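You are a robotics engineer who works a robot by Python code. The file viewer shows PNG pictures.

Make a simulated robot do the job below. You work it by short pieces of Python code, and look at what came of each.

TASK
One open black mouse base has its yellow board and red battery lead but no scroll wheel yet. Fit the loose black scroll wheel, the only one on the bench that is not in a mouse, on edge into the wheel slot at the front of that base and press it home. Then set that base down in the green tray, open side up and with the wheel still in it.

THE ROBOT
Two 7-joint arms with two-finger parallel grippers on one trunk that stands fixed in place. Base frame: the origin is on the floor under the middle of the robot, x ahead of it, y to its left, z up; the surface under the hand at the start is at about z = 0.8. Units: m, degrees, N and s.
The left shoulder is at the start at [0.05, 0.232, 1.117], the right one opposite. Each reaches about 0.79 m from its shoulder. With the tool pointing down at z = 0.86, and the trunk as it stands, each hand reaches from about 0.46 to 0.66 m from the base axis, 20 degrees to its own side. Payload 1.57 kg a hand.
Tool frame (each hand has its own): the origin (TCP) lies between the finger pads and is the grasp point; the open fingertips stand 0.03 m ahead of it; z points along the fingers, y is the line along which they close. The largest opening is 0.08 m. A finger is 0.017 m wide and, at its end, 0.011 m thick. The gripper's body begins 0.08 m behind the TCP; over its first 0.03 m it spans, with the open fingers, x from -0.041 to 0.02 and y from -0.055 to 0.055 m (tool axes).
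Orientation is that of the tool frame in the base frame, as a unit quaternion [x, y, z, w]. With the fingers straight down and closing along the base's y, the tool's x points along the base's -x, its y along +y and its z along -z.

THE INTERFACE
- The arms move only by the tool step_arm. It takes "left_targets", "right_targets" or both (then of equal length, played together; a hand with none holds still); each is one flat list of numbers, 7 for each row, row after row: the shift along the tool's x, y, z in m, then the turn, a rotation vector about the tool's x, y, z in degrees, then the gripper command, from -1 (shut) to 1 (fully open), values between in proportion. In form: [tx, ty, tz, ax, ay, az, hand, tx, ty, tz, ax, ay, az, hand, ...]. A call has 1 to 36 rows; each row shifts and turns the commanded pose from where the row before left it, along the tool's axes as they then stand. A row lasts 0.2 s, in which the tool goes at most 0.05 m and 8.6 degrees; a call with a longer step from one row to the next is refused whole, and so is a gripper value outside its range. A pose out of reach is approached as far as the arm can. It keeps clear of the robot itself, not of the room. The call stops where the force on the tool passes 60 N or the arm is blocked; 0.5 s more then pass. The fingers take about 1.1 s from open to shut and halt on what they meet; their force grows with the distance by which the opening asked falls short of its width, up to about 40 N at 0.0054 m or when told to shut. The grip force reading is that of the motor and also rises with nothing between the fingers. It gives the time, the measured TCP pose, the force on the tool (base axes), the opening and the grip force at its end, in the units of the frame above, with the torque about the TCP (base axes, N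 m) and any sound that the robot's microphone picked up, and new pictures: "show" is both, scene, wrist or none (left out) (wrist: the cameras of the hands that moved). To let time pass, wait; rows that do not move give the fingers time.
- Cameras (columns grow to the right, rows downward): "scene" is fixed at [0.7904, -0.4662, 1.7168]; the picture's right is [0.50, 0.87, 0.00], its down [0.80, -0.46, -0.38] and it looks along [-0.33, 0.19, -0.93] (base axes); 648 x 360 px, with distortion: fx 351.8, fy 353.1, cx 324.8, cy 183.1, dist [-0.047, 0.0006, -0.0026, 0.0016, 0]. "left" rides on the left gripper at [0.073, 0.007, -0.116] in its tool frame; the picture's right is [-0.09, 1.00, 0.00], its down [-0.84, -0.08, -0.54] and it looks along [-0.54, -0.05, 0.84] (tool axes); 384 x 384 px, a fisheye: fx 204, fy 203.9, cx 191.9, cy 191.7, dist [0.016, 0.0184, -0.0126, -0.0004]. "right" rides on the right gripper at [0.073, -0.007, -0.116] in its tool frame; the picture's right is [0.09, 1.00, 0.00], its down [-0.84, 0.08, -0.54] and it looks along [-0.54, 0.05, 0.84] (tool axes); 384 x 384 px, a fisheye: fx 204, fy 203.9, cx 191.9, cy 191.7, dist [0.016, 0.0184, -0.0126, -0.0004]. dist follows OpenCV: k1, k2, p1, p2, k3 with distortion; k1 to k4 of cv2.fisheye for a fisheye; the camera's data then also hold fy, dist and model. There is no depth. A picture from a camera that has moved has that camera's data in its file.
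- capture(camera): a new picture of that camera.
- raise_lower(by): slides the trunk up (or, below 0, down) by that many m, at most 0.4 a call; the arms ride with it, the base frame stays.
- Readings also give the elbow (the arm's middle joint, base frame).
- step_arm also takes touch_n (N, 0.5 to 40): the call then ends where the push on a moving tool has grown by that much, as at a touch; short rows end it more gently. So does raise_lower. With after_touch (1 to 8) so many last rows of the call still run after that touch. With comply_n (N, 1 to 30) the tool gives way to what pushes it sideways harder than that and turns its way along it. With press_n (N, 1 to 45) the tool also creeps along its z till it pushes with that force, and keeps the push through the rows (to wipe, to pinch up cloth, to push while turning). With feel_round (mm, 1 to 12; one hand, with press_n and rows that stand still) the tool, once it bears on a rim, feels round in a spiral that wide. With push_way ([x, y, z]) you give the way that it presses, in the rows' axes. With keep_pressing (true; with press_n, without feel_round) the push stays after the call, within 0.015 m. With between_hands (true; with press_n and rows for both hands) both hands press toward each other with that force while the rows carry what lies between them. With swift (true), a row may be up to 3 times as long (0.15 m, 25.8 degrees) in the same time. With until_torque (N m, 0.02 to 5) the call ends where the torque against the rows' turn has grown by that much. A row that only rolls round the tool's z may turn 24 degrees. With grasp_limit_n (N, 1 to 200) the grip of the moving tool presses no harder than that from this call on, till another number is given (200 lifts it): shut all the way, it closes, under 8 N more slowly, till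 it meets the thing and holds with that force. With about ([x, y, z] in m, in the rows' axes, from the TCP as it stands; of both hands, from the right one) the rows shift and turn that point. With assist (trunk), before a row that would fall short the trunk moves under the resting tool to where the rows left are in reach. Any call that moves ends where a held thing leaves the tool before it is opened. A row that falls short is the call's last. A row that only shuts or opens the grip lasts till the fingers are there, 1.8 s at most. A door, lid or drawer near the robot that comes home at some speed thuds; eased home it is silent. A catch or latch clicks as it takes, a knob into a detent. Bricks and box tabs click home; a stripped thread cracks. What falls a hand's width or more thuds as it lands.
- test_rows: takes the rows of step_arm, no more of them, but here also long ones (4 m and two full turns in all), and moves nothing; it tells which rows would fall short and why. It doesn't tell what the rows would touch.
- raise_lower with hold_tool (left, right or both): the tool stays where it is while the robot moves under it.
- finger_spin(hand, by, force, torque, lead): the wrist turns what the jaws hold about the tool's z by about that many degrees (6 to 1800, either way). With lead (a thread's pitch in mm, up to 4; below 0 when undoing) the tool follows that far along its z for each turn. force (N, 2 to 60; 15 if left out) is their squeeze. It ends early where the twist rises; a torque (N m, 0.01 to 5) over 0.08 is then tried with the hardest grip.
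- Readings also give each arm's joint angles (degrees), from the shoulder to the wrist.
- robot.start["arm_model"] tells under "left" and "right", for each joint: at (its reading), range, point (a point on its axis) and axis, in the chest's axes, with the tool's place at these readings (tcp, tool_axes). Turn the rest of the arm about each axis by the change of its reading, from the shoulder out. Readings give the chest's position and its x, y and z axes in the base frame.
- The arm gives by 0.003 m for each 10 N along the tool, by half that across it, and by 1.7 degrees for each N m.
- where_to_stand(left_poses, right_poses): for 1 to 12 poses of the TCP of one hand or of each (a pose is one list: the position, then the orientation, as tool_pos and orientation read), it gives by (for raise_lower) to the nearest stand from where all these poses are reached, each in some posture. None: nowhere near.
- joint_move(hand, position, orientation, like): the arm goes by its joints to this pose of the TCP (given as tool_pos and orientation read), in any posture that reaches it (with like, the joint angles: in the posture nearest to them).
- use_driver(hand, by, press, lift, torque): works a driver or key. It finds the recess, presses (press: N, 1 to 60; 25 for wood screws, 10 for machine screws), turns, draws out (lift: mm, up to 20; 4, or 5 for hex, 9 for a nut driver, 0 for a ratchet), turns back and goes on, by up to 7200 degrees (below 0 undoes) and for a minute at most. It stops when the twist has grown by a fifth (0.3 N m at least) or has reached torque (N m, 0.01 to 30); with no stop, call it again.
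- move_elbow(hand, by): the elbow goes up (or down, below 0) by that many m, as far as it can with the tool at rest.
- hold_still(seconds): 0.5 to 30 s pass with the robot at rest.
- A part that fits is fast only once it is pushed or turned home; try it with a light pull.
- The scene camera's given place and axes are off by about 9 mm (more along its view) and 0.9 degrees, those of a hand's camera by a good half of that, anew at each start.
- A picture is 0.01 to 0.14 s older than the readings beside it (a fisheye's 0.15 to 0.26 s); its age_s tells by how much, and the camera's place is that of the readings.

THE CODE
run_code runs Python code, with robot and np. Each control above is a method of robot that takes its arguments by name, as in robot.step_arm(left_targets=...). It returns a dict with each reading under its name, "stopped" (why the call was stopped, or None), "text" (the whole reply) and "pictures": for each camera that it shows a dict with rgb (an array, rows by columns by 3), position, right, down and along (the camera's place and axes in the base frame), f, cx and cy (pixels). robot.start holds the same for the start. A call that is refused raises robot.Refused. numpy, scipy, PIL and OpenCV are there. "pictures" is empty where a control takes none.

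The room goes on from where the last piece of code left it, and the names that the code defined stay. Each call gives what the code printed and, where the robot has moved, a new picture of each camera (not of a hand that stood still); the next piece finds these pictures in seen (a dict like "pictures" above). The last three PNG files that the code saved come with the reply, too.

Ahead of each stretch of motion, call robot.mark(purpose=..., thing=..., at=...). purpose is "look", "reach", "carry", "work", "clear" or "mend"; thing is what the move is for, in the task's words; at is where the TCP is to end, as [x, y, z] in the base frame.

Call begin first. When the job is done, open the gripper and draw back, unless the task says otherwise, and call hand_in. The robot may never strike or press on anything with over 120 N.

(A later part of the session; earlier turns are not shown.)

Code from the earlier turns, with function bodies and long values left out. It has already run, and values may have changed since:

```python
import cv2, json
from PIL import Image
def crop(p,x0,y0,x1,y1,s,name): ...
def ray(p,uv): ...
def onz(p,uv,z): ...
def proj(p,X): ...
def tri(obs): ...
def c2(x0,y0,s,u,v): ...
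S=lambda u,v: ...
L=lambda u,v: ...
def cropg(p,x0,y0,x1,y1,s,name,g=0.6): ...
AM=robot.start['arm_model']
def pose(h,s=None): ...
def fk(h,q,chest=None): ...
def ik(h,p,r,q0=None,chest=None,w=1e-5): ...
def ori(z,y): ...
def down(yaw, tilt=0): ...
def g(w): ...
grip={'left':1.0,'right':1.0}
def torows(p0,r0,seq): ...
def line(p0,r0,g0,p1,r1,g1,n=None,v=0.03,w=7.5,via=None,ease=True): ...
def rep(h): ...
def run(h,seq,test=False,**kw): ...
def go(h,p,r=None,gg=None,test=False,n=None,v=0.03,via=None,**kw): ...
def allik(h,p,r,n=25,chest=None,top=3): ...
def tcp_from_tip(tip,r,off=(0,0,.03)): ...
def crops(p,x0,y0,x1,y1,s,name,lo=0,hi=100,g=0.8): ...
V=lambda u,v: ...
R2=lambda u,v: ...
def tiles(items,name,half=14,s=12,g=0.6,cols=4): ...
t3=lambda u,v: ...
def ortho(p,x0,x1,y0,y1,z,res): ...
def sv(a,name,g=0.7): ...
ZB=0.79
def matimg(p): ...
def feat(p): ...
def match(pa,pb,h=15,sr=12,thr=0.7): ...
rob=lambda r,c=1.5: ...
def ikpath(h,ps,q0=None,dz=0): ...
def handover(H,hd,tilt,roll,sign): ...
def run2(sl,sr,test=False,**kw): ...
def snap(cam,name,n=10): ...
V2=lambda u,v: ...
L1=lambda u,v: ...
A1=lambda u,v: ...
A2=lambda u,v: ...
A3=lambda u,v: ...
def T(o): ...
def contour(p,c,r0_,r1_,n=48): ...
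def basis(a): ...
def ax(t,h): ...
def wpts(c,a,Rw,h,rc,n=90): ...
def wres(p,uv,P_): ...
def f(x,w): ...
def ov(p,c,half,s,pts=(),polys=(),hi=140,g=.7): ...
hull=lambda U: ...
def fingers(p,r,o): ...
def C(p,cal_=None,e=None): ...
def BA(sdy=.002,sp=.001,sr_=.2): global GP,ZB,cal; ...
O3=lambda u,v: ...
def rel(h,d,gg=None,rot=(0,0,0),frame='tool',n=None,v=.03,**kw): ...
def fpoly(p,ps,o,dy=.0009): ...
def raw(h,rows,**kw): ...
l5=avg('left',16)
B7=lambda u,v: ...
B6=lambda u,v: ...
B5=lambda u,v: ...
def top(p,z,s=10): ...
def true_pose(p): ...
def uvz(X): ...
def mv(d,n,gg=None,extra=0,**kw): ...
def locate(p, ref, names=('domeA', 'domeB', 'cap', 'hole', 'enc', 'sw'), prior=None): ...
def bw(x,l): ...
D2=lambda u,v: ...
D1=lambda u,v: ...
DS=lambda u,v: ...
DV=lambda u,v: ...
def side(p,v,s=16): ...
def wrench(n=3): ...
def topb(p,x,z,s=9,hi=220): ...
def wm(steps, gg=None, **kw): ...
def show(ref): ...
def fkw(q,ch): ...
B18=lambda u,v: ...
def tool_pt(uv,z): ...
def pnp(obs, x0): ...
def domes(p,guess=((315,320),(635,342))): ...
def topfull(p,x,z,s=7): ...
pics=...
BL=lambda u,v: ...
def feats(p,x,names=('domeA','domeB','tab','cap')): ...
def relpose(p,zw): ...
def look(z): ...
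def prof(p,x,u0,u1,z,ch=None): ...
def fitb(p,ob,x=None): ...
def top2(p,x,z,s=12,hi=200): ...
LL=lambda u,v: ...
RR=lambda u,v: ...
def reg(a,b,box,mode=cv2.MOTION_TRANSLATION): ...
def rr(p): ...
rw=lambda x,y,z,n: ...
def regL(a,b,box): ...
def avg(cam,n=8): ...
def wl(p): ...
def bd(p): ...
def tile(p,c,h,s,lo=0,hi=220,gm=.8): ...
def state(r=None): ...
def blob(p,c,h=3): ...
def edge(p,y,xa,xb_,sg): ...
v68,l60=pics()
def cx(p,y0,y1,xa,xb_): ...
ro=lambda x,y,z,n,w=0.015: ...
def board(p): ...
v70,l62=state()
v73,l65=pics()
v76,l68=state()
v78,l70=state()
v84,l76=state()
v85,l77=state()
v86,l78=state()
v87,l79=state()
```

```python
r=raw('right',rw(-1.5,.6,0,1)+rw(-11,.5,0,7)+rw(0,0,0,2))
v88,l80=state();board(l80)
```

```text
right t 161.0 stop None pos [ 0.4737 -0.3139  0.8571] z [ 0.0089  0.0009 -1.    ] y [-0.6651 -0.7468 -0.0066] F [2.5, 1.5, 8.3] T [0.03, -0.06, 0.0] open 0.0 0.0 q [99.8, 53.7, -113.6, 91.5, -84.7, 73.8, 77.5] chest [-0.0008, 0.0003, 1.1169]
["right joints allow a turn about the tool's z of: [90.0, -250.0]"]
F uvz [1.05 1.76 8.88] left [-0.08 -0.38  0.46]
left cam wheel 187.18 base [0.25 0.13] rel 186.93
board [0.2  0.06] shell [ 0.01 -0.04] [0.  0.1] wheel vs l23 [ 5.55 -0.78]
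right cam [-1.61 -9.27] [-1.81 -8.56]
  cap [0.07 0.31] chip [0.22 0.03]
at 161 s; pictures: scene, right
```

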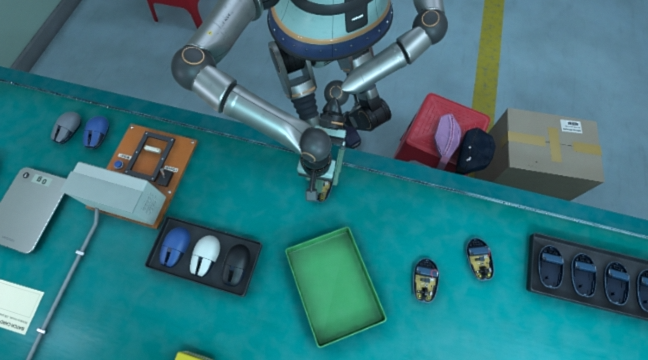

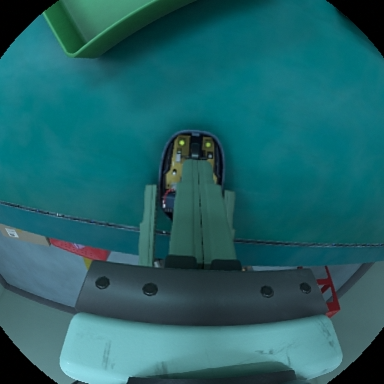

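```python
robot.mark(purpose='work',thing='scroll wheel',at=[0.4840,-0.3125,0.8500])
r=raw('right',rw(.4,-1.7,-5.8,3)+rw(1,0,-2.2,1)+ro(5,-2.5,0,3))
v89,l81=pics();wl(l81);bd(l81);board(l81)
print('vs v73',reg(v73,v89,(170,128,224,146)),'vs v68',reg(v68,v89,(170,134,224,152)))
Image.fromarray(np.vstack([np.hstack([tile(p,(188,125),26,10) for p in (l60,l65,l81)]),np.hstack([tile(p,(198,160),26,10) for p in (v68,v73,v89)])])).save('a.png')
```

```text
right t 162.6 stop None pos [ 0.4791 -0.3156  0.861 ] z [-0.0007 -0.0019 -1.    ] y [-0.6637 -0.748   0.0019] F [0.1, -0.5, -0.7] T [0.0, -0.02, 0.01] open 0.0147 0.1 q [99.7, 52.8, -113.2, 89.4, -83.8, 74.8, 76.3] chest [0.0011, 0.0006, 1.1179]
["right joints allow a turn about the tool's z of: [90.0, -240.0]"]
left cam wheel 187.18 base [0.23 0.1 ] rel 186.95
board [0.18 0.03] shell [ 0.01 -0.03] [0.  0.1] wheel vs l23 [ 0.7  -0.04]
  cap [0.04 0.29] chip [0.18 0.04]
vs v73 [-0.41 -2.95] vs v68 [-0.78 -5.66]
at 163 s; pictures: scene, right, a.png
```

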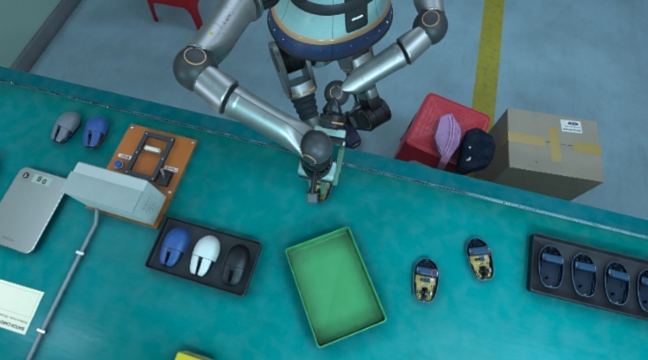

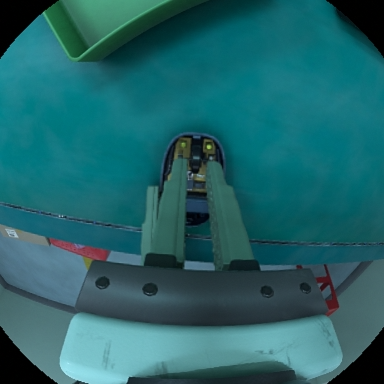

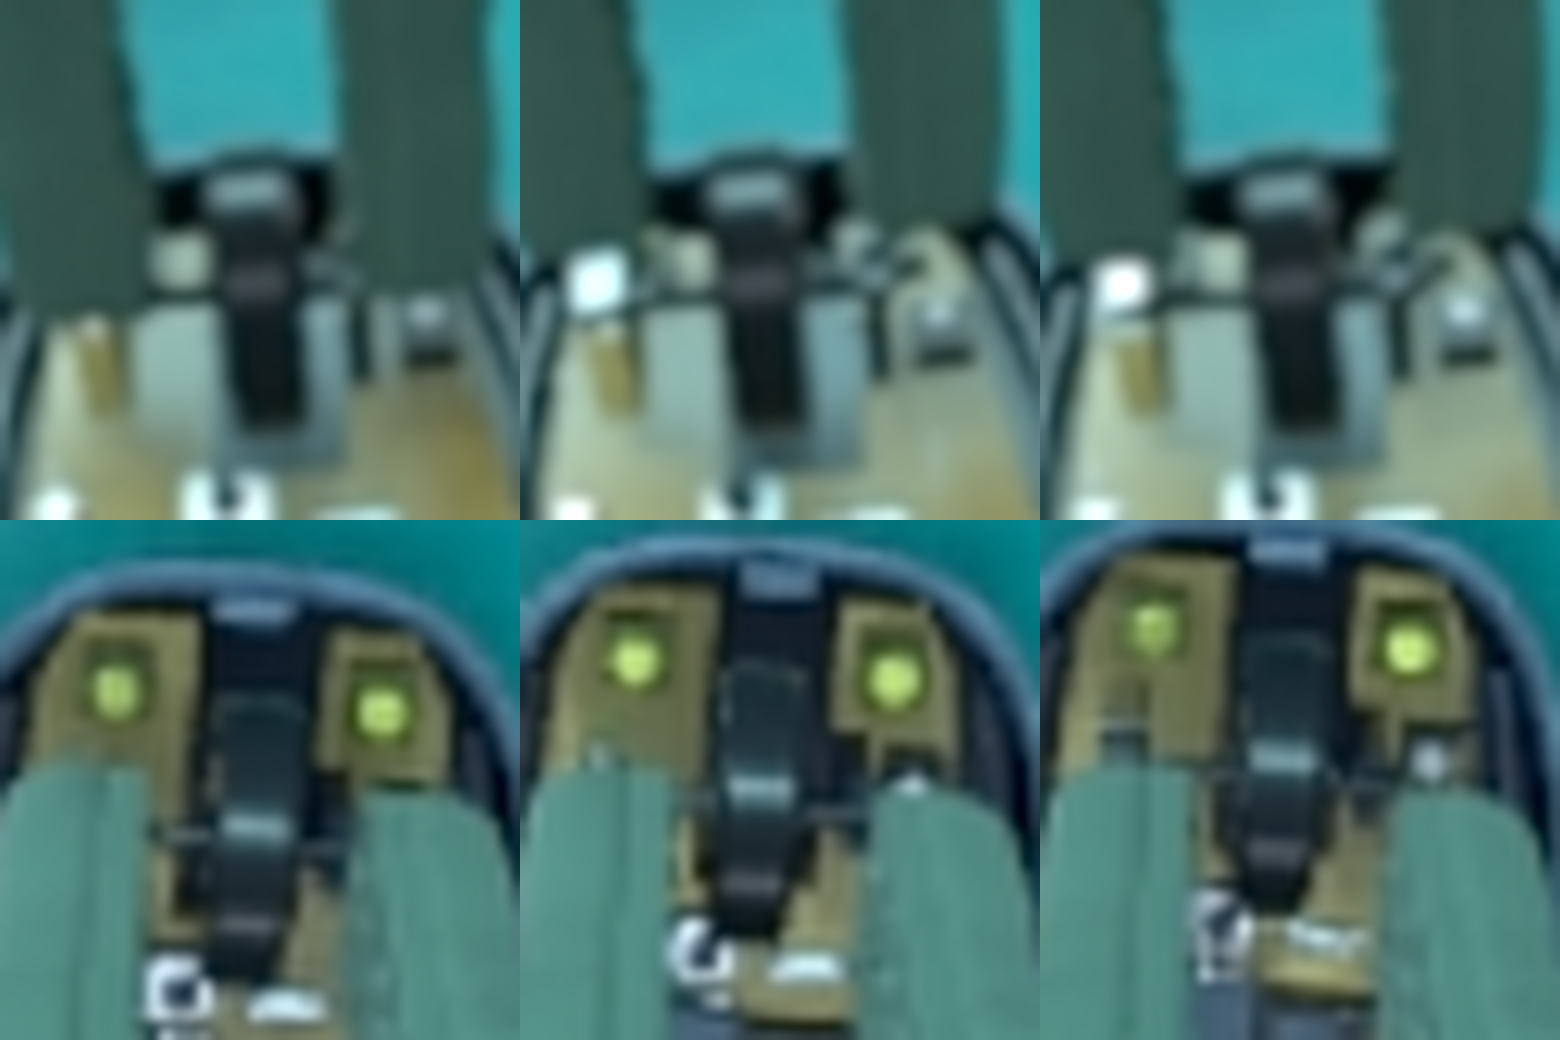

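```python
r=raw('right',ro(2.6,-2.8,9.6,3)+ro(0,-1.6,0,1)+ro(.2,-1.8,0,4)+ro(0,0,0,3))
v90,l82=state();board(l82)
Image.fromarray(np.vstack([np.hstack([tile(p,(188,125),26,10) for p in (l62,l81,l82)]),np.hstack([tile(p,(200,163),26,10) for p in (v70,v89,v90)])])).save('a.png')
```

```text
right t 164.9 stop None pos [ 0.4872 -0.314   0.8488] z [ 0.0012 -0.0026 -1.    ] y [-0.6637 -0.748   0.0012] F [-0.7, -1.0, 0.1] T [-0.01, -0.01, 0.0] open 0.0148 0.2 q [98.2, 51.2, -113.1, 87.1, -83.9, 73.8, 75.5] chest [0.0011, 0.0006, 1.1179]
["right joints allow a turn about the tool's z of: [100.0, -240.0]"]
F uvz [ 0.33 -0.45  0.31] left [-0.36  0.22 -0.2 ]
left cam wheel 186.78 base [0.54 0.18] rel 186.24
board [0.2  0.09] shell [ 0.01 -0.02] [-0.07  0.35] wheel vs l23 [ 0.   -0.33]
right cam [5.6  3.18] [4.75 4.04]
  cap [0.12 0.18] chip [0.18 0.05]
at 165 s; pictures: scene, right, a.png
```

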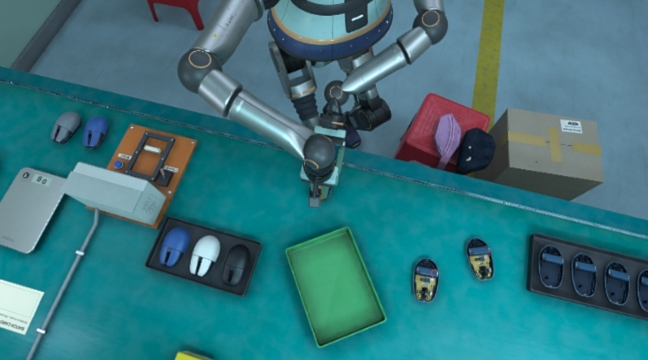

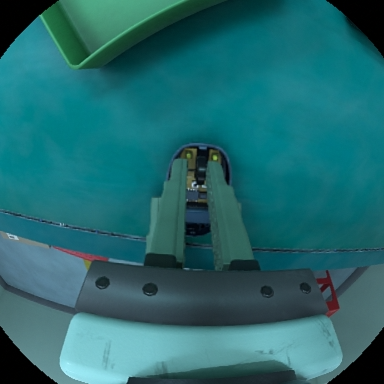

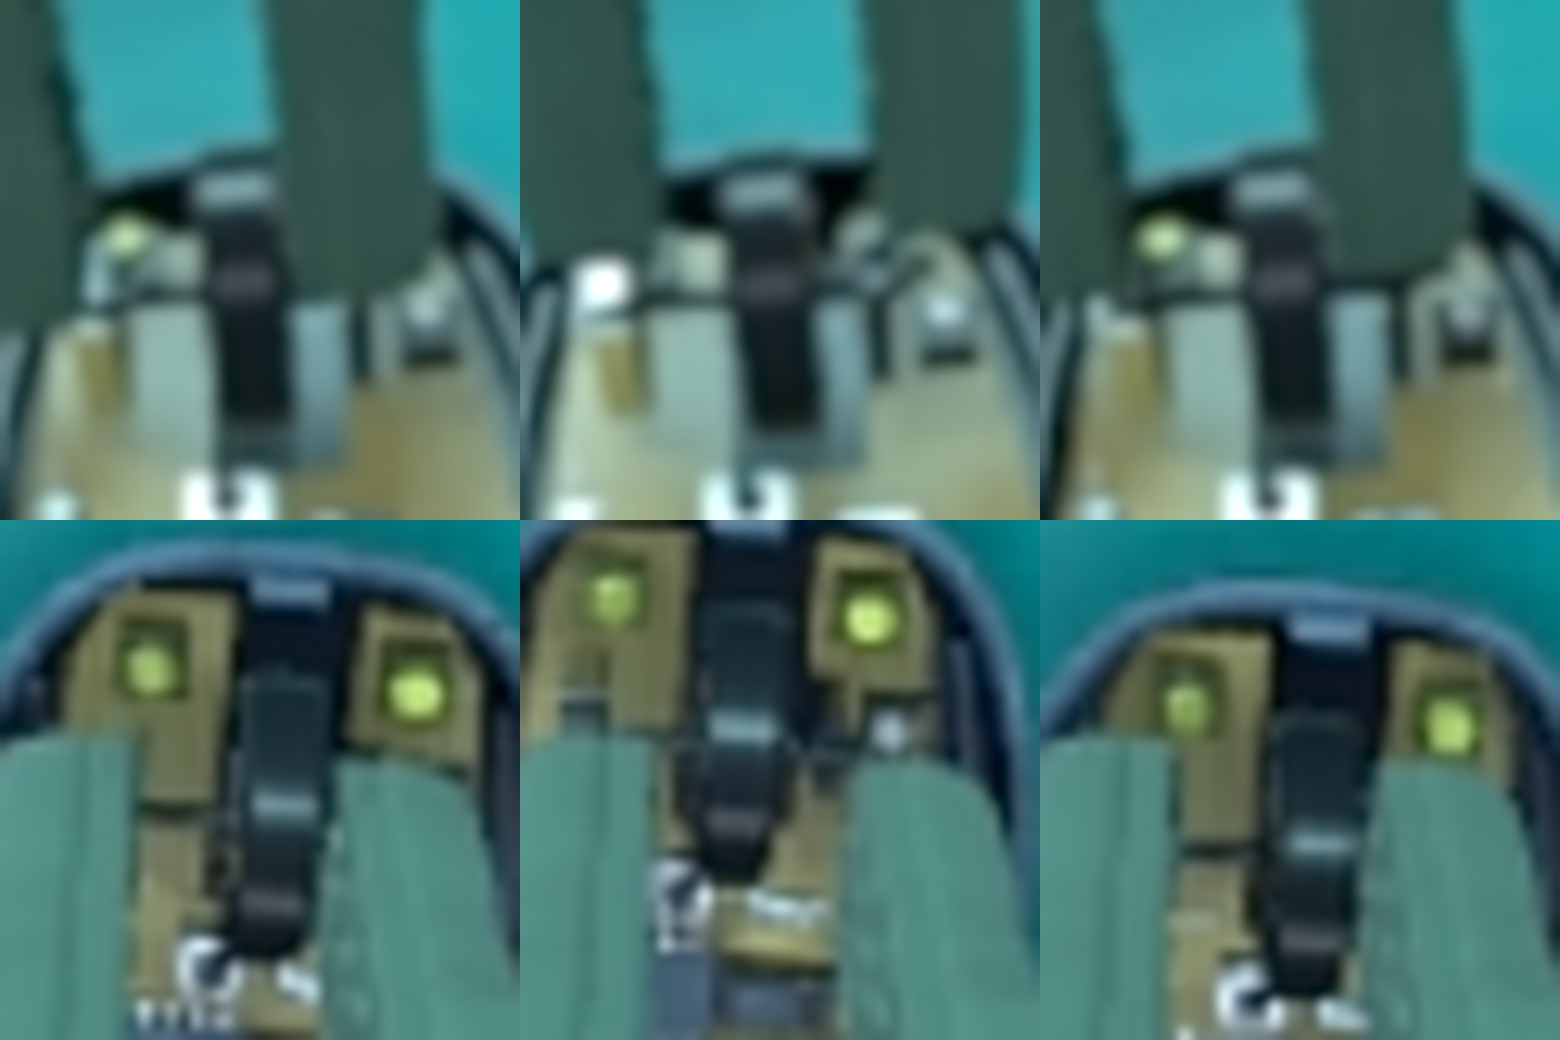

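```python
r=raw('right',ro(.2,-.95,0,3)+ro(0,0,0,3))
v91,l83=state();board(l83)
```

```text
right t 166.2 stop None pos [ 0.4875 -0.3135  0.8487] z [-0.0014 -0.0037 -1.    ] y [-0.6637 -0.748   0.0037] F [-0.3, -1.4, 0.0] T [-0.06, 0.04, 0.03] open 0.0151 0.7 q [98.2, 51.1, -113.1, 87.0, -83.9, 73.8, 75.6] chest [0.0011, 0.0006, 1.1179]
["right joints allow a turn about the tool's z of: [100.0, -240.0]"]
F uvz [ 0.75 -2.07 -0.1 ] left [-0.04  1.3  -0.19]
left cam wheel 186.78 base [0.57 0.18] rel 186.21
board [0.2  0.08] shell [-0.01  0.  ] [-0.08  0.33] wheel vs l23 [-0.09 -0.37]
right cam [5.67 3.22] [4.82 3.98]
  cap [0.1  0.17] chip [0.18 0.06]
at 166 s; pictures: scene
```

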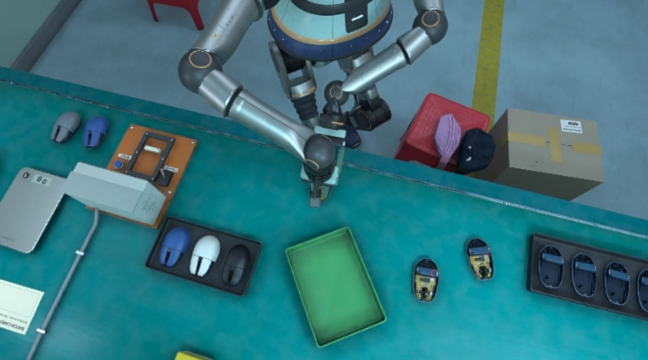

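```python
robot.mark(purpose='clear',thing='scroll wheel',at=[0.483,-0.318,0.872])
r=raw('right',ro(-.2,1.6,0,2)+ro(0,2.2,0,1)+ro(0,1.8,-3,1)+ro(0,1,-8,1,.025)+ro(0,.5,-8,1,.04)+ro(0,0,-4,1,.05))
v92,l84=pics();wl(l84);bd(l84);board(l84)
Image.fromarray(np.hstack([tile(l84,(188,135),40,9),tile(v92,(196,160),40,9)])).save('a.png')
```

```text
right t 168.0 stop None pos [ 0.4825 -0.3178  0.8721] z [ 0.003  -0.0033 -1.    ] y [-0.6637 -0.748   0.0004] F [0.2, -0.7, 0.8] T [0.0, -0.01, -0.02] open 0.0498 0.0 q [100.8, 53.1, -112.1, 89.0, -83.3, 76.7, 75.5] chest [0.0011, 0.0006, 1.1179]
["right joints allow a turn about the tool's z of: [100.0, -240.0]"]
left cam wheel 186.8 base [0.29 0.14] rel 186.51
board [0.19 0.08] shell [-0.03 -0.01] [ 0.05 -0.21] wheel vs l23 [-0.22 -0.33]
  cap [-0.    0.29] chip [0.18 0.07]
at 168 s; pictures: scene, right, a.png
```

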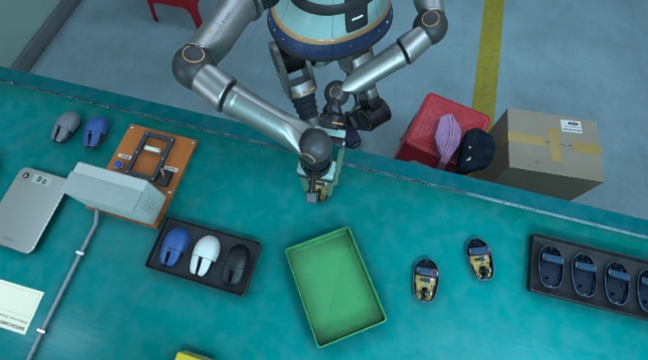

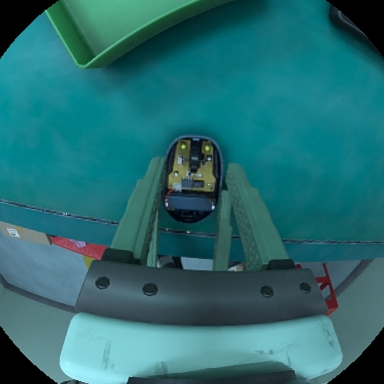

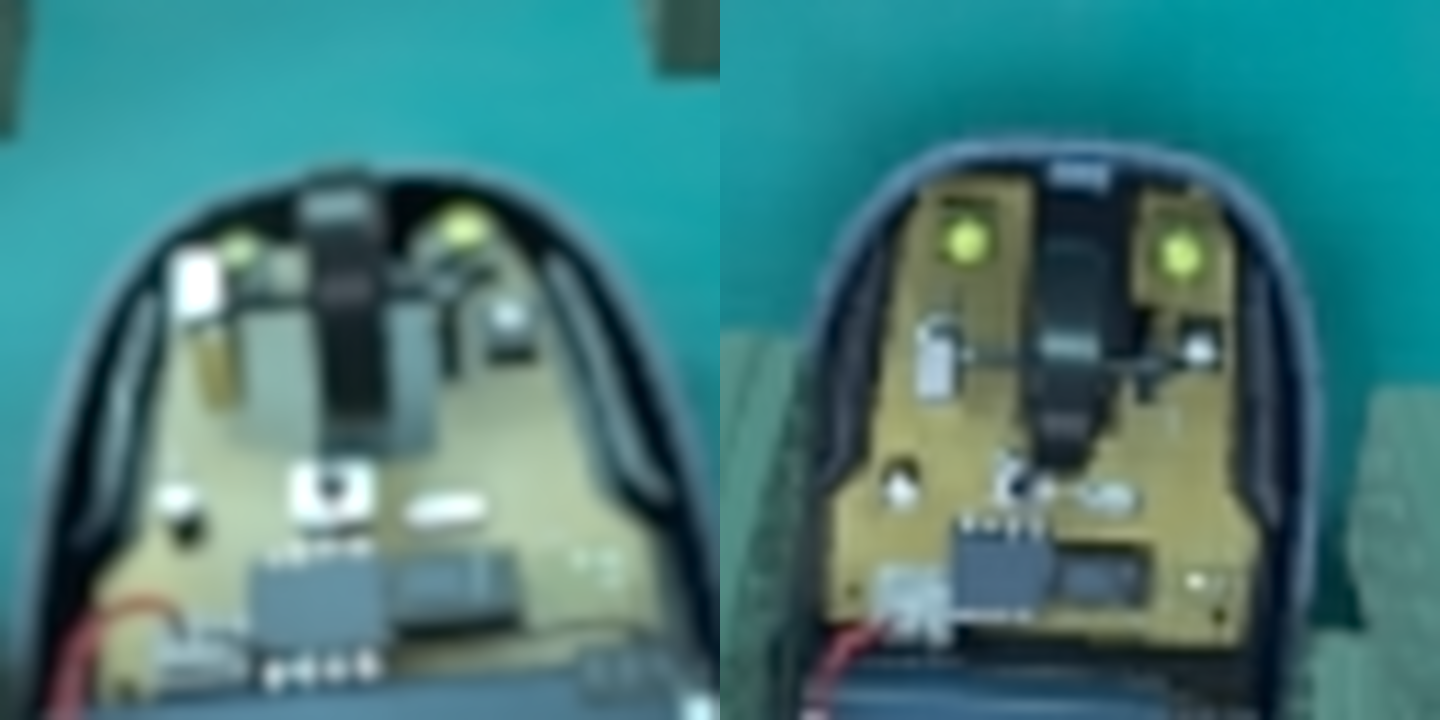

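```python
crops(v92,150,125,240,235,9,'a.png',0,200,.8)
crops(v92,10,0,290,90,5,'b.png',0,220,.9)
s=avg('scene',10);s['cam']='scene';crops(s,270,160,410,356,5,'c.png',0,230,.9)
print(l5['pose'][0],l5['pose'][1].as_matrix().round(2))
```

```text
[ 0.4679 -0.1039  0.8862] [[ 0.36 -0.77  0.53]
 [-0.43 -0.64 -0.64]
 [ 0.83  0.   -0.56]]
at 168 s; pictures: a.png, b.png, c.png
```

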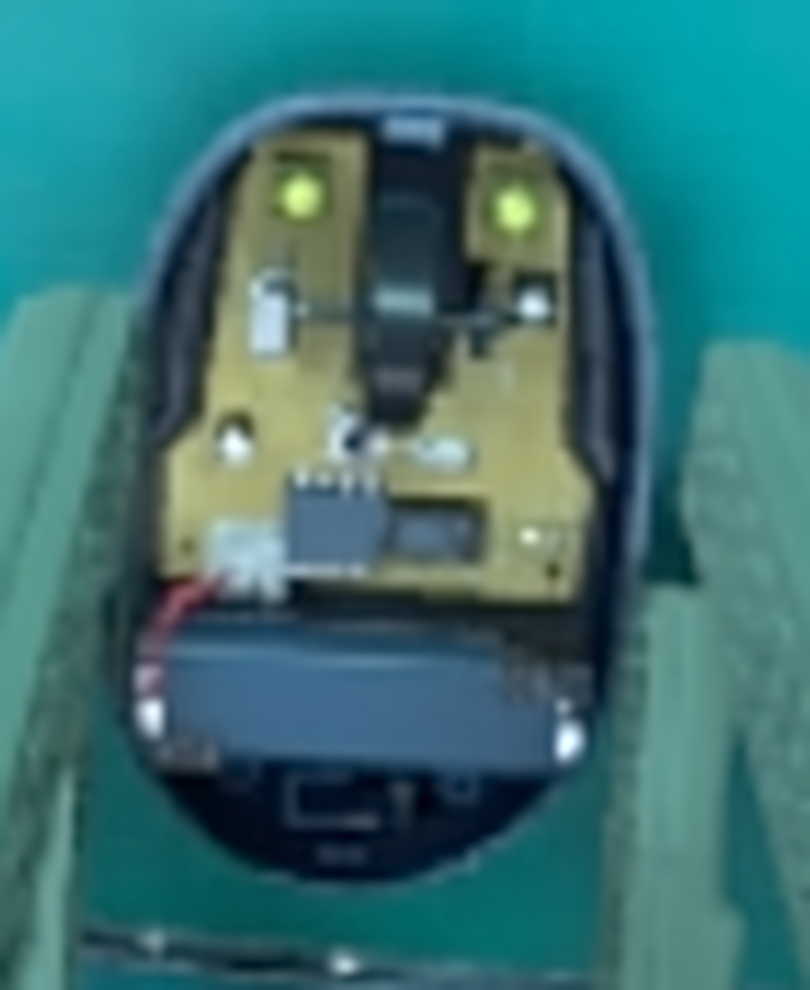

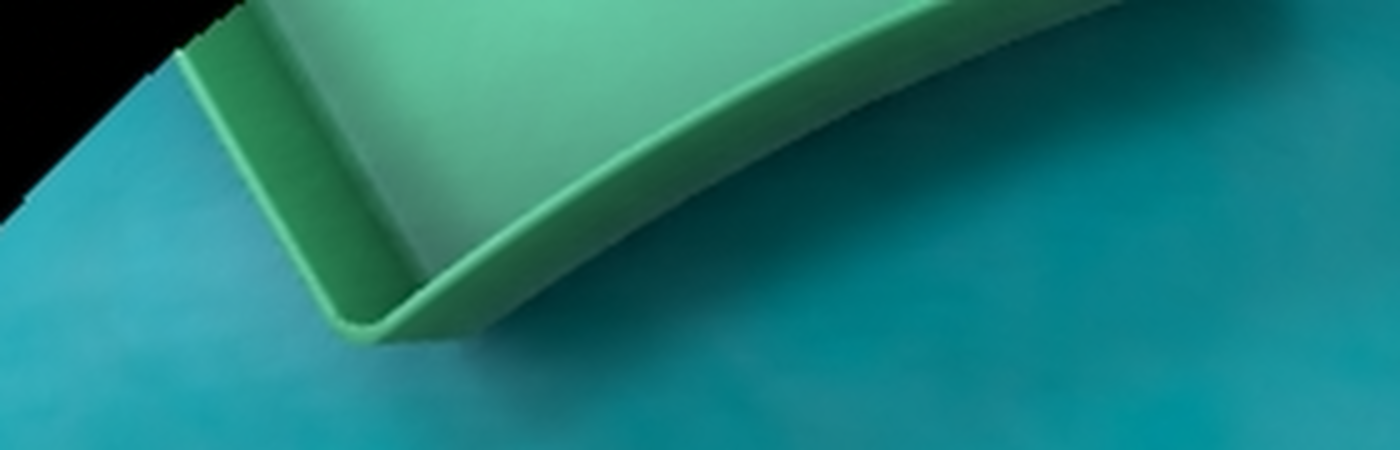

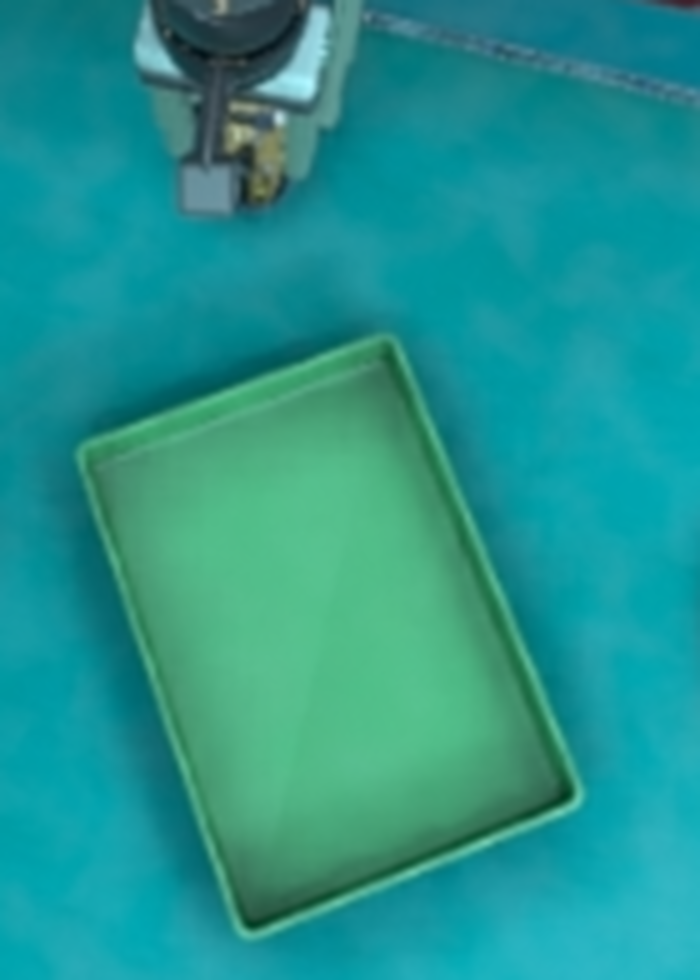

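```python
q=C(v92);px=lambda x,y:(150+(x+.5)/9-.5,125+(y+.5)/9-.5)
front=onz(q,px(416,92),ZB+.0095);rear=onz(q,px(343,886),ZB+.0095);hook=onz(q,px(414,128),ZB+.009);mark=onz(q,px(343,855),ZB+.008)
d=hook-mark;hd=np.degrees(np.arctan2(d[1],d[0]));print(front,rear,np.linalg.norm(front-rear),hd)
U=ax(90,hd);V=ax(90,hd+90)
for xy in [(660,420),(655,500),(645,570),(628,640),(612,700),(105,660),(118,730)]:
    w=onz(q,px(*xy),ZB+.0095)-mark;print(xy,round(1e3*(w+mark-rear)@U,1),round(1e3*w@V,1))
pl,rl=pose('left');tl=pl+rl.apply([0,0,.03]);print('left tip',tl,(tl-rear)@U,(tl-mark)@V)
sq=C(s);cs=np.array([onz(sq,(270+(x+.5)/5-.5,160+(y+.5)/5-.5),.84) for x,y in [(392,333),(75,448),(243,942),(585,803)]]);print(cs,cs.mean(0))
print('near corner by hand cam',onz(q,(10+360/5,338/5),.84))
G=mark+U*(0.044-(mark-rear)@U);G[2]=ZB;print('grasp point',G)
for tilt in (25,32):
    Rg=down(180+hd,-tilt);hz=.0018+.0085*np.sin(np.radians(tilt));Pg=tcp_from_tip(G+[0,0,hz],Rg)
    Rp=down(170,-tilt);Pp=tcp_from_tip([0.685,-0.399,0.802+hz],Rp)
    print(tilt,Pg,Pp);ikpath('right',[(Pg+[0,0,.03],Rg),(Pg,Rg),(Pg+[0,0,.065],Rg),(Pp+[0,0,.06],Rp),(Pp,Rp)])
    run('right',[(Pg+[0,0,.1],Rg,1),(Pp+[0,0,.06],Rp,1),(Pp-[0,0,.005],Rp,1)][1:],test=True)
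```

```text
[ 0.4968 -0.3295  0.8082] [ 0.4143 -0.2584  0.8082] 0.10894340373968084 -41.01627847824404
(660, 420) 73.0 -31.1
(655, 500) 62.5 -32.2
(645, 570) 52.9 -32.6
(628, 640) 42.7 -32.2
(612, 700) 33.6 -31.6
(105, 660) 34.5 31.6
(118, 730) 23.8 30.0
left tip [ 0.4536 -0.2924  0.8092] 0.05196641451713107 -0.00020201537572574823
[[ 0.6047 -0.3     0.84  ]
 [ 0.5771 -0.4652  0.84  ]
 [ 0.8119 -0.5032  0.84  ]
 [ 0.8389 -0.3385  0.84  ]] [ 0.7082 -0.4017  0.84  ]
near corner by hand cam [ 0.6038 -0.3003  0.84  ]
grasp point [ 0.4477 -0.287   0.7987]
25 [ 0.4381 -0.2787  0.8313] [ 0.6725 -0.3968  0.8346]
   right [  97.   54. -112.  119. -119.   82.  111.] 0.0 elbow [ 0.24 -0.46  1.13] rot 25
   right [  89.   54. -109.  118. -124.   81.  112.] 0.0 elbow [ 0.24 -0.46  1.11] rot 0
   right [  95.   56. -103.  121. -116.   88.  107.] 0.0 elbow [ 0.23 -0.47  1.13] rot 0
   right [ 88.  36. -93.  42. -95.  62.  18.] 0.0 elbow [ 0.3  -0.39  1.11] rot 31
   right [ 81.  34. -92.  37. -96.  55.  16.] 0.0 elbow [ 0.3  -0.38  1.08] rot 0
every row is in reach
32 [ 0.4357 -0.2766  0.8304] [ 0.6693 -0.3962  0.8337]
   right [  96.   52. -114.  123. -127.   86.  118.] 0.0 elbow [ 0.25 -0.45  1.13] rot 32
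   right [  88.   52. -112.  121. -132.   85.  119.] 0.0 elbow [ 0.25 -0.45  1.11] rot 0
   right [  95.   54. -105.  125. -124.   91.  114.] 0.0 elbow [ 0.24 -0.46  1.13] rot 0
   right [  88.   43.  -97.   56. -101.   53.   28.] 0.0 elbow [ 0.28 -0.42  1.11] rot 31
   right [  81.   41.  -96.   51. -103.   47.   28.] 0.0 elbow [ 0.28 -0.41  1.08] rot 0
every row is in reach
at 168 s; pictures: scene
```

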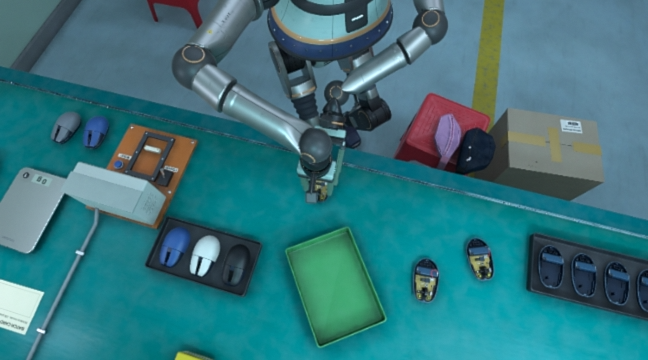

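```python
print(AM['right']['range'])
tilt=27
G=mark+U*(0.048-(mark-rear)@U);G[2]=ZB
Rg=down(180+hd-.2,-tilt);hz=.0018+.0085*np.sin(np.radians(tilt));Pg=tcp_from_tip(G+[0,0,hz],Rg)
pl,rl=pose('left');pr,rr_=pose('right')
PL=np.array([0.425,-0.095,0.895]);gl=g(0.078)
sl=line(pl,rl,gl,PL,rl,gl,n=11,via=[pl-0.012*U+[0,0,.06],pl-0.03*U+0.005*V+[0,0,.075]])
Ppre=Pg+[0,0,.030]-0.004*U
sr=[(pr,rr_,grip['right'])]*6+line(pr,rr_,grip['right'],Ppre,Rg,1,n=7)
sl=sl+[sl[-1]]*(len(sr)-len(sl))
for a_,b_ in zip(sl,sr):
    t=a_[0]+a_[1].apply([0,0,.03]);print(np.round([1e3*(t-G)@U,1e3*(t-G)@V,1e3*(t[2]-ZB)]),'cam-body',round(np.linalg.norm(a_[0]+a_[1].apply([.073,0,-.116])-b_[0]-b_[1].apply([0,0,-.11])),3))
run2(sl,sr,True)
```

```text
[[-66.0, 170.0], [-23.0, 147.0], [-147.0, 147.0], [2.0, 144.0], [-164.0, 164.0], [-115.0, 115.0], [-172.0, 172.0]]
[ 1. -0. 23.] cam-body 0.127
[-4.  1. 39.] cam-body 0.131
[-13.   6.  57.] cam-body 0.141
[-27.  18.  70.] cam-body 0.158
[-44.  35.  77.] cam-body 0.178
[-60.  53.  80.] cam-body 0.198
[-76.  72.  81.] cam-body 0.209
[-91.  90.  81.] cam-body 0.215
[-104.  106.   81.] cam-body 0.218
[-114.  120.   81.] cam-body 0.218
[-122.  130.   80.] cam-body 0.216
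[-122.  130.   80.] cam-body 0.206
[-122.  130.   80.] cam-body 0.2
left hand would fall short: row 11 (row 11: joint 5 at its end (1 is at the shoulder); short by 0.01 m and 0.0 degrees; another posture of the arm reaches the last pose; with assist the robot looks for a place from which the rows are in reach)
at 168 s; pictures: scene
```

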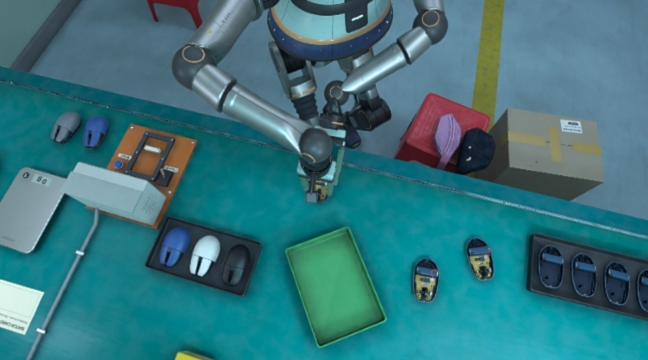

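```python
for PL,RL in [([0.47,-0.085,0.895],down(138.5,-54)),([0.468,-0.09,0.89],l5['pose'][1])]:
    sl=line(pl,rl,gl,PL,RL,gl,n=11,via=[pl-0.010*U+[0,0,.06],pl-0.015*U+0.012*V+[0,0,.075]])
    sl=sl+[sl[-1]]*(len(sr)-len(sl))
    t_=run2(sl,sr,True)
    if 'every row' in t_: break
for a_,b_ in zip(sl,sr):
    t=a_[0]+a_[1].apply([0,0,.03])
    fl=[a_[0]+a_[1].apply([0,y,z]) for y in (-.045,.045) for z in np.linspace(-.08,.03,12)];fr=[b_[0]+b_[1].apply([0,y,z]) for y in (-.045,.045) for z in np.linspace(-.11,.03,15)]
    print(np.round([1e3*(t-G)@U,1e3*(t-G)@V,1e3*(t[2]-ZB)]),'cam-body',round(np.linalg.norm(a_[0]+a_[1].apply([.073,0,-.116])-b_[0]-b_[1].apply([0,0,-.11])),3),'fingers',round(min(np.linalg.norm(x-y) for x in fl for y in fr),3))
```

```text
every row is in reach
[ 2.  0. 24.] cam-body 0.126 fingers 0.045
[-2.  2. 41.] cam-body 0.128 fingers 0.045
[-9. 11. 59.] cam-body 0.136 fingers 0.053
[-21.  29.  71.] cam-body 0.15 fingers 0.07
[-33.  52.  77.] cam-body 0.168 fingers 0.085
[-46.  75.  79.] cam-body 0.188 fingers 0.09
[-58.  98.  80.] cam-body 0.199 fingers 0.095
[-70. 120.  80.] cam-body 0.207 fingers 0.101
[-80. 139.  80.] cam-body 0.213 fingers 0.107
[-89. 155.  79.] cam-body 0.217 fingers 0.111
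[-95. 167.  79.] cam-body 0.219 fingers 0.113
[-95. 167.  79.] cam-body 0.211 fingers 0.104
[-95. 167.  79.] cam-body 0.206 fingers 0.099
at 168 s; pictures: scene
```

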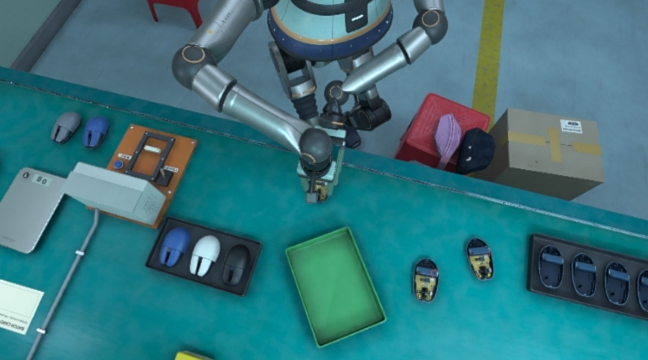

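```python
def heard(r): 
    h=[l for l in r['text'].splitlines() if 'heard' in l];print('sounds:',h)
robot.mark(purpose='clear',thing='mouse base',at=[float(x) for x in PL])
r=raw('left',[[0,0,0,0,0,0,gl]])
robot.mark(purpose='reach',thing='mouse base',at=[float(x) for x in Pg])
r=run2(sl,sr);heard(r)
v93,l85=pics()
crops(v93,120,80,270,230,6,'a.png',0,200,.8)
```

```text
left t 168.6 stop None pos [ 0.4346 -0.2756  0.8251] z [ 0.6353 -0.5608 -0.5309] y [-0.6623 -0.7492 -0.0011] F [-0.2, -0.5, -0.1] T [-0.01, 0.0, -0.02] open 0.078 0.0 q [73.6, -20.8, -111.6, 69.7, -163.7, 49.3, 89.0] chest [0.0011, 0.0006, 1.1179]
["left joints allow a turn about the tool's z of: [270.0, -80.0]"]
left t 171.7 stop None pos [ 0.4715 -0.0829  0.8963] z [ 0.6047 -0.5392 -0.5861] y [-0.6655 -0.7464  0.0001] F [0.1, -0.1, -0.2] T [0.01, 0.01, -0.01] open 0.078 0.1 q [89.6, 17.2, -109.1, 108.6, -154.2, 48.2, 82.2] chest [0.001, 0.0005, 1.1179]
right t 171.7 stop None pos [ 0.4371 -0.2775  0.8629] z [ 0.3374 -0.3018 -0.8917] y [-0.6608 -0.7506  0.004 ] F [-0.2, 0.3, -0.1] T [-0.05, -0.01, 0.02] open 0.0799 0.1 q [104.4, 50.9, -121.3, 120.1, -118.0, 78.7, 115.9] chest [0.001, 0.0005, 1.1179]
sounds: []
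at 172 s; pictures: scene, right, left, a.png
```

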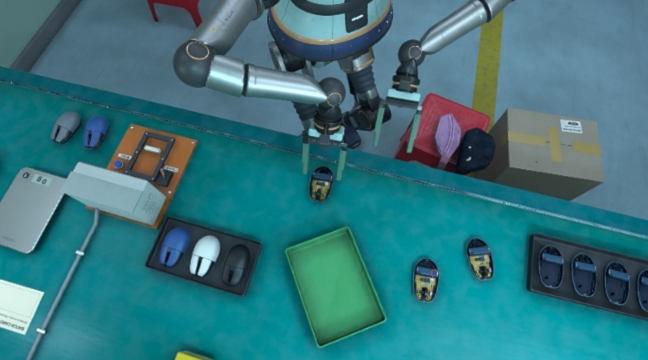

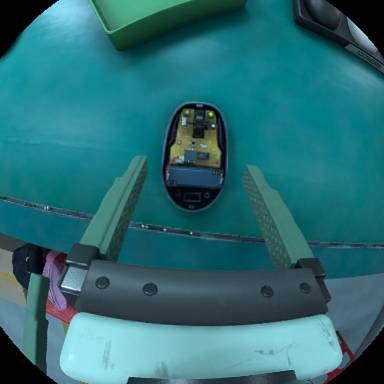

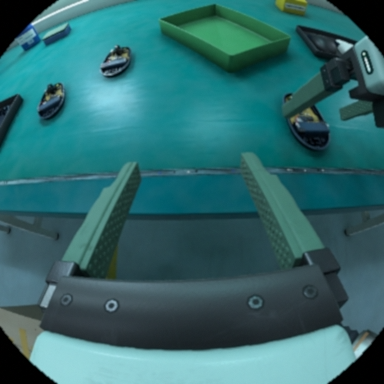

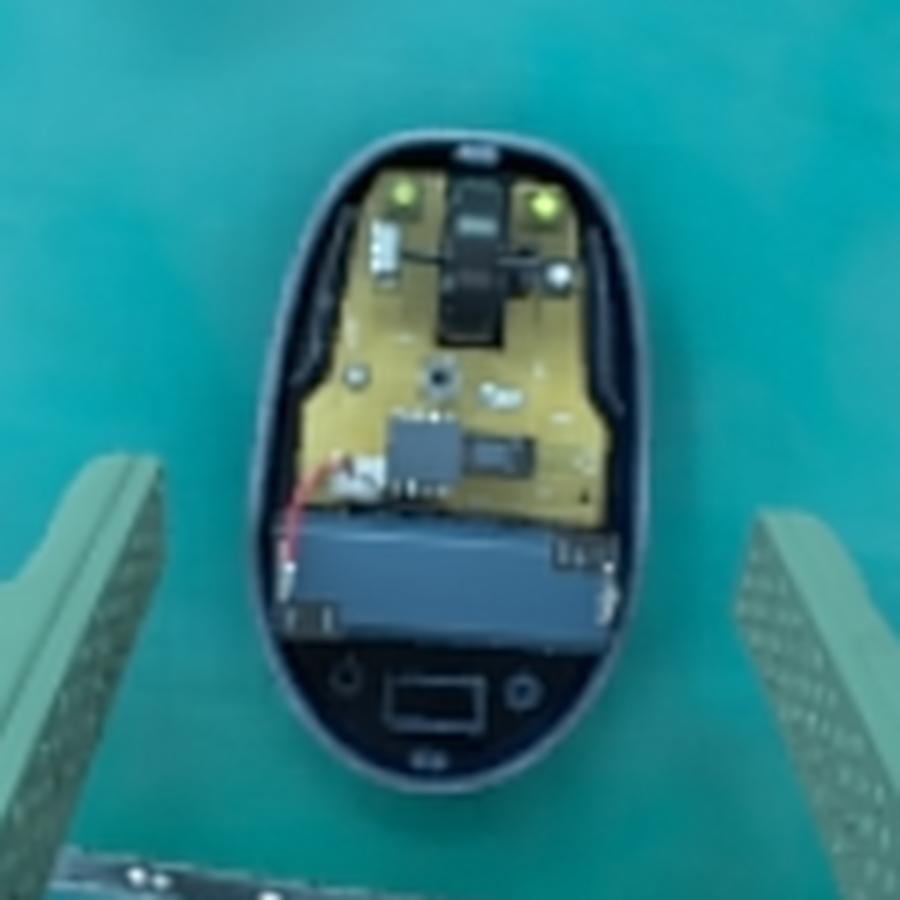

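```python
lf=avg('left',24);lf.update(cam='left',pose=pose('left'));s=avg('scene',24);s['cam']='scene'
Image.fromarray(np.vstack([np.hstack([tile(lf,(52,98),24,11,hi=170),tile(lf,(116,60),24,11,hi=170),tile(lf,(300,112),24,11,hi=170)]),np.hstack([tile(s,(480,259),24,11,hi=170),tile(s,(426,280),24,11,hi=170),tile(s,(321,184),24,11,hi=170)])])).save('a.png')
q=C(v93);px=lambda x,y:(120+(x+.5)/6-.5,80+(y+.5)/6-.5)
front=onz(q,px(480,129),ZB+.0095);rear=onz(q,px(425,794),ZB+.0095);hook=onz(q,px(477,153),ZB+.009);mark=onz(q,px(428,760),ZB+.008)
d=hook-mark;hd=np.degrees(np.arctan2(d[1],d[0]));print(front,rear,np.linalg.norm(front-rear),hd)
U=ax(90,hd);V=ax(90,hd+90)
for xy in [(258,400),(252,450),(249,500),(249,550),(655,430),(653,480),(649,530),(640,580)]:
    w=onz(q,px(*xy),ZB+.0095);print(xy,round(1e3*(w-rear)@U,1),round(1e3*(w-mark)@V,1))
print('G',G,'new',mark+U*(0.048-(mark-rear)@U))
```

```text
[ 0.4982 -0.3315  0.8082] [ 0.4162 -0.2592  0.8082] 0.10926339468197402 -41.23527693676501
(258, 400) 61.3 31.6
(252, 450) 53.3 31.9
(249, 500) 45.3 31.8
(249, 550) 37.3 31.2
(655, 430) 62.0 -32.3
(653, 480) 53.8 -32.7
(649, 530) 45.7 -32.7
(640, 580) 37.5 -31.9
G [ 0.4507 -0.2897  0.7987] new [ 0.4522 -0.291   0.8067]
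at 172 s; pictures: a.png
```

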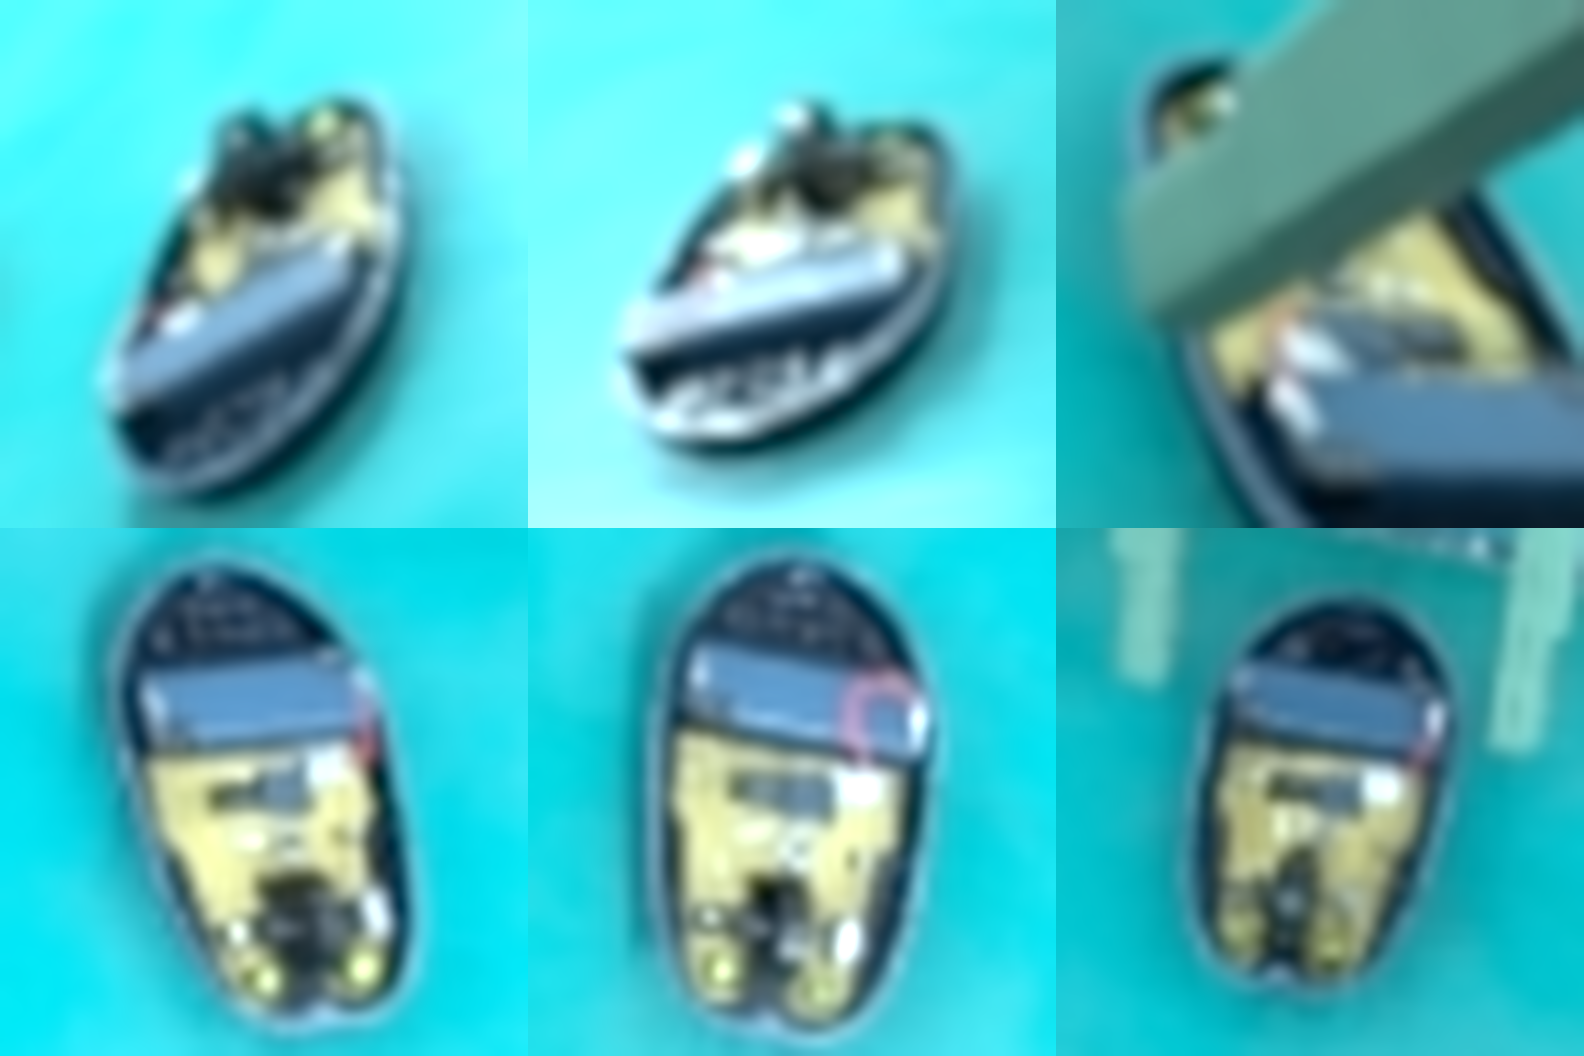

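```python
sq=C(s);lq=C(lf);outs=[]
for c,ox,hk,mk,cl,enc in [((480,259),0,(318,1012),(208,578),(52,98),(196,181)),((426,280),528,(765,1020),(803,575),(116,60),(745-528,163))]:
    f=lambda xy:(c[0]-24+(xy[0]-ox+.5)/11-.5,c[1]-24+(xy[1]-528+.5)/11-.5)
    H=onz(sq,f(hk),ZB+.009);M=onz(sq,f(mk),ZB+.008);d=H-M;h2=np.degrees(np.arctan2(d[1],d[0]));U2=ax(90,h2);V2=ax(90,h2+90);print(np.linalg.norm(d),h2)
    o=(H+M)/2;o[2]=ZB;mid=(hook+mark)/2
    wu=(onz(q,px(470,261),ZB+.0145)-mid)@U;E=onz(q,px(383,248),ZB+.0187)-mid
    L=lambda u,v,z:o+u*U2+v*V2+[0,0,z]
    tt=np.linspace(0,2*np.pi,40)
    im=tile(lf,cl,24,14,hi=170).copy();T=lambda uv:(np.atleast_2d(uv)-[cl[0]-24,cl[1]-24]+.5)*14-.5
    off_=(np.array(enc)+.5)/11*14-.5-T(proj(lq,L(E@U,E@V,.0187)))[0];print('offset px',off_/14)
    for vv in (-.0025,.0035):
        cv2.polylines(im,[(T(proj(lq,[L(wu+.012*np.cos(t),vv,.0145+.012*np.sin(t)) for t in tt]))+off_).astype(np.int32)],True,(255,0,0),1)
    for xy in [(403,192),(545,205)]:
        w=onz(q,px(*xy),ZB+.012)-mid;cv2.circle(im,tuple((T(proj(lq,L(w@U,w@V,.012)))[0]+off_).astype(int).tolist()),4,(255,0,255),1)
    outs.append(im)
Image.fromarray(np.hstack(outs)).save('a.png')
```

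```text
0.10070387655385774 -24.400957752815625
offset px [ 1.2718 -1.3613]
0.09971770511718415 -40.64398684986219
offset px [ 0.5635 -0.6777]
at 172 s; pictures: a.png
```

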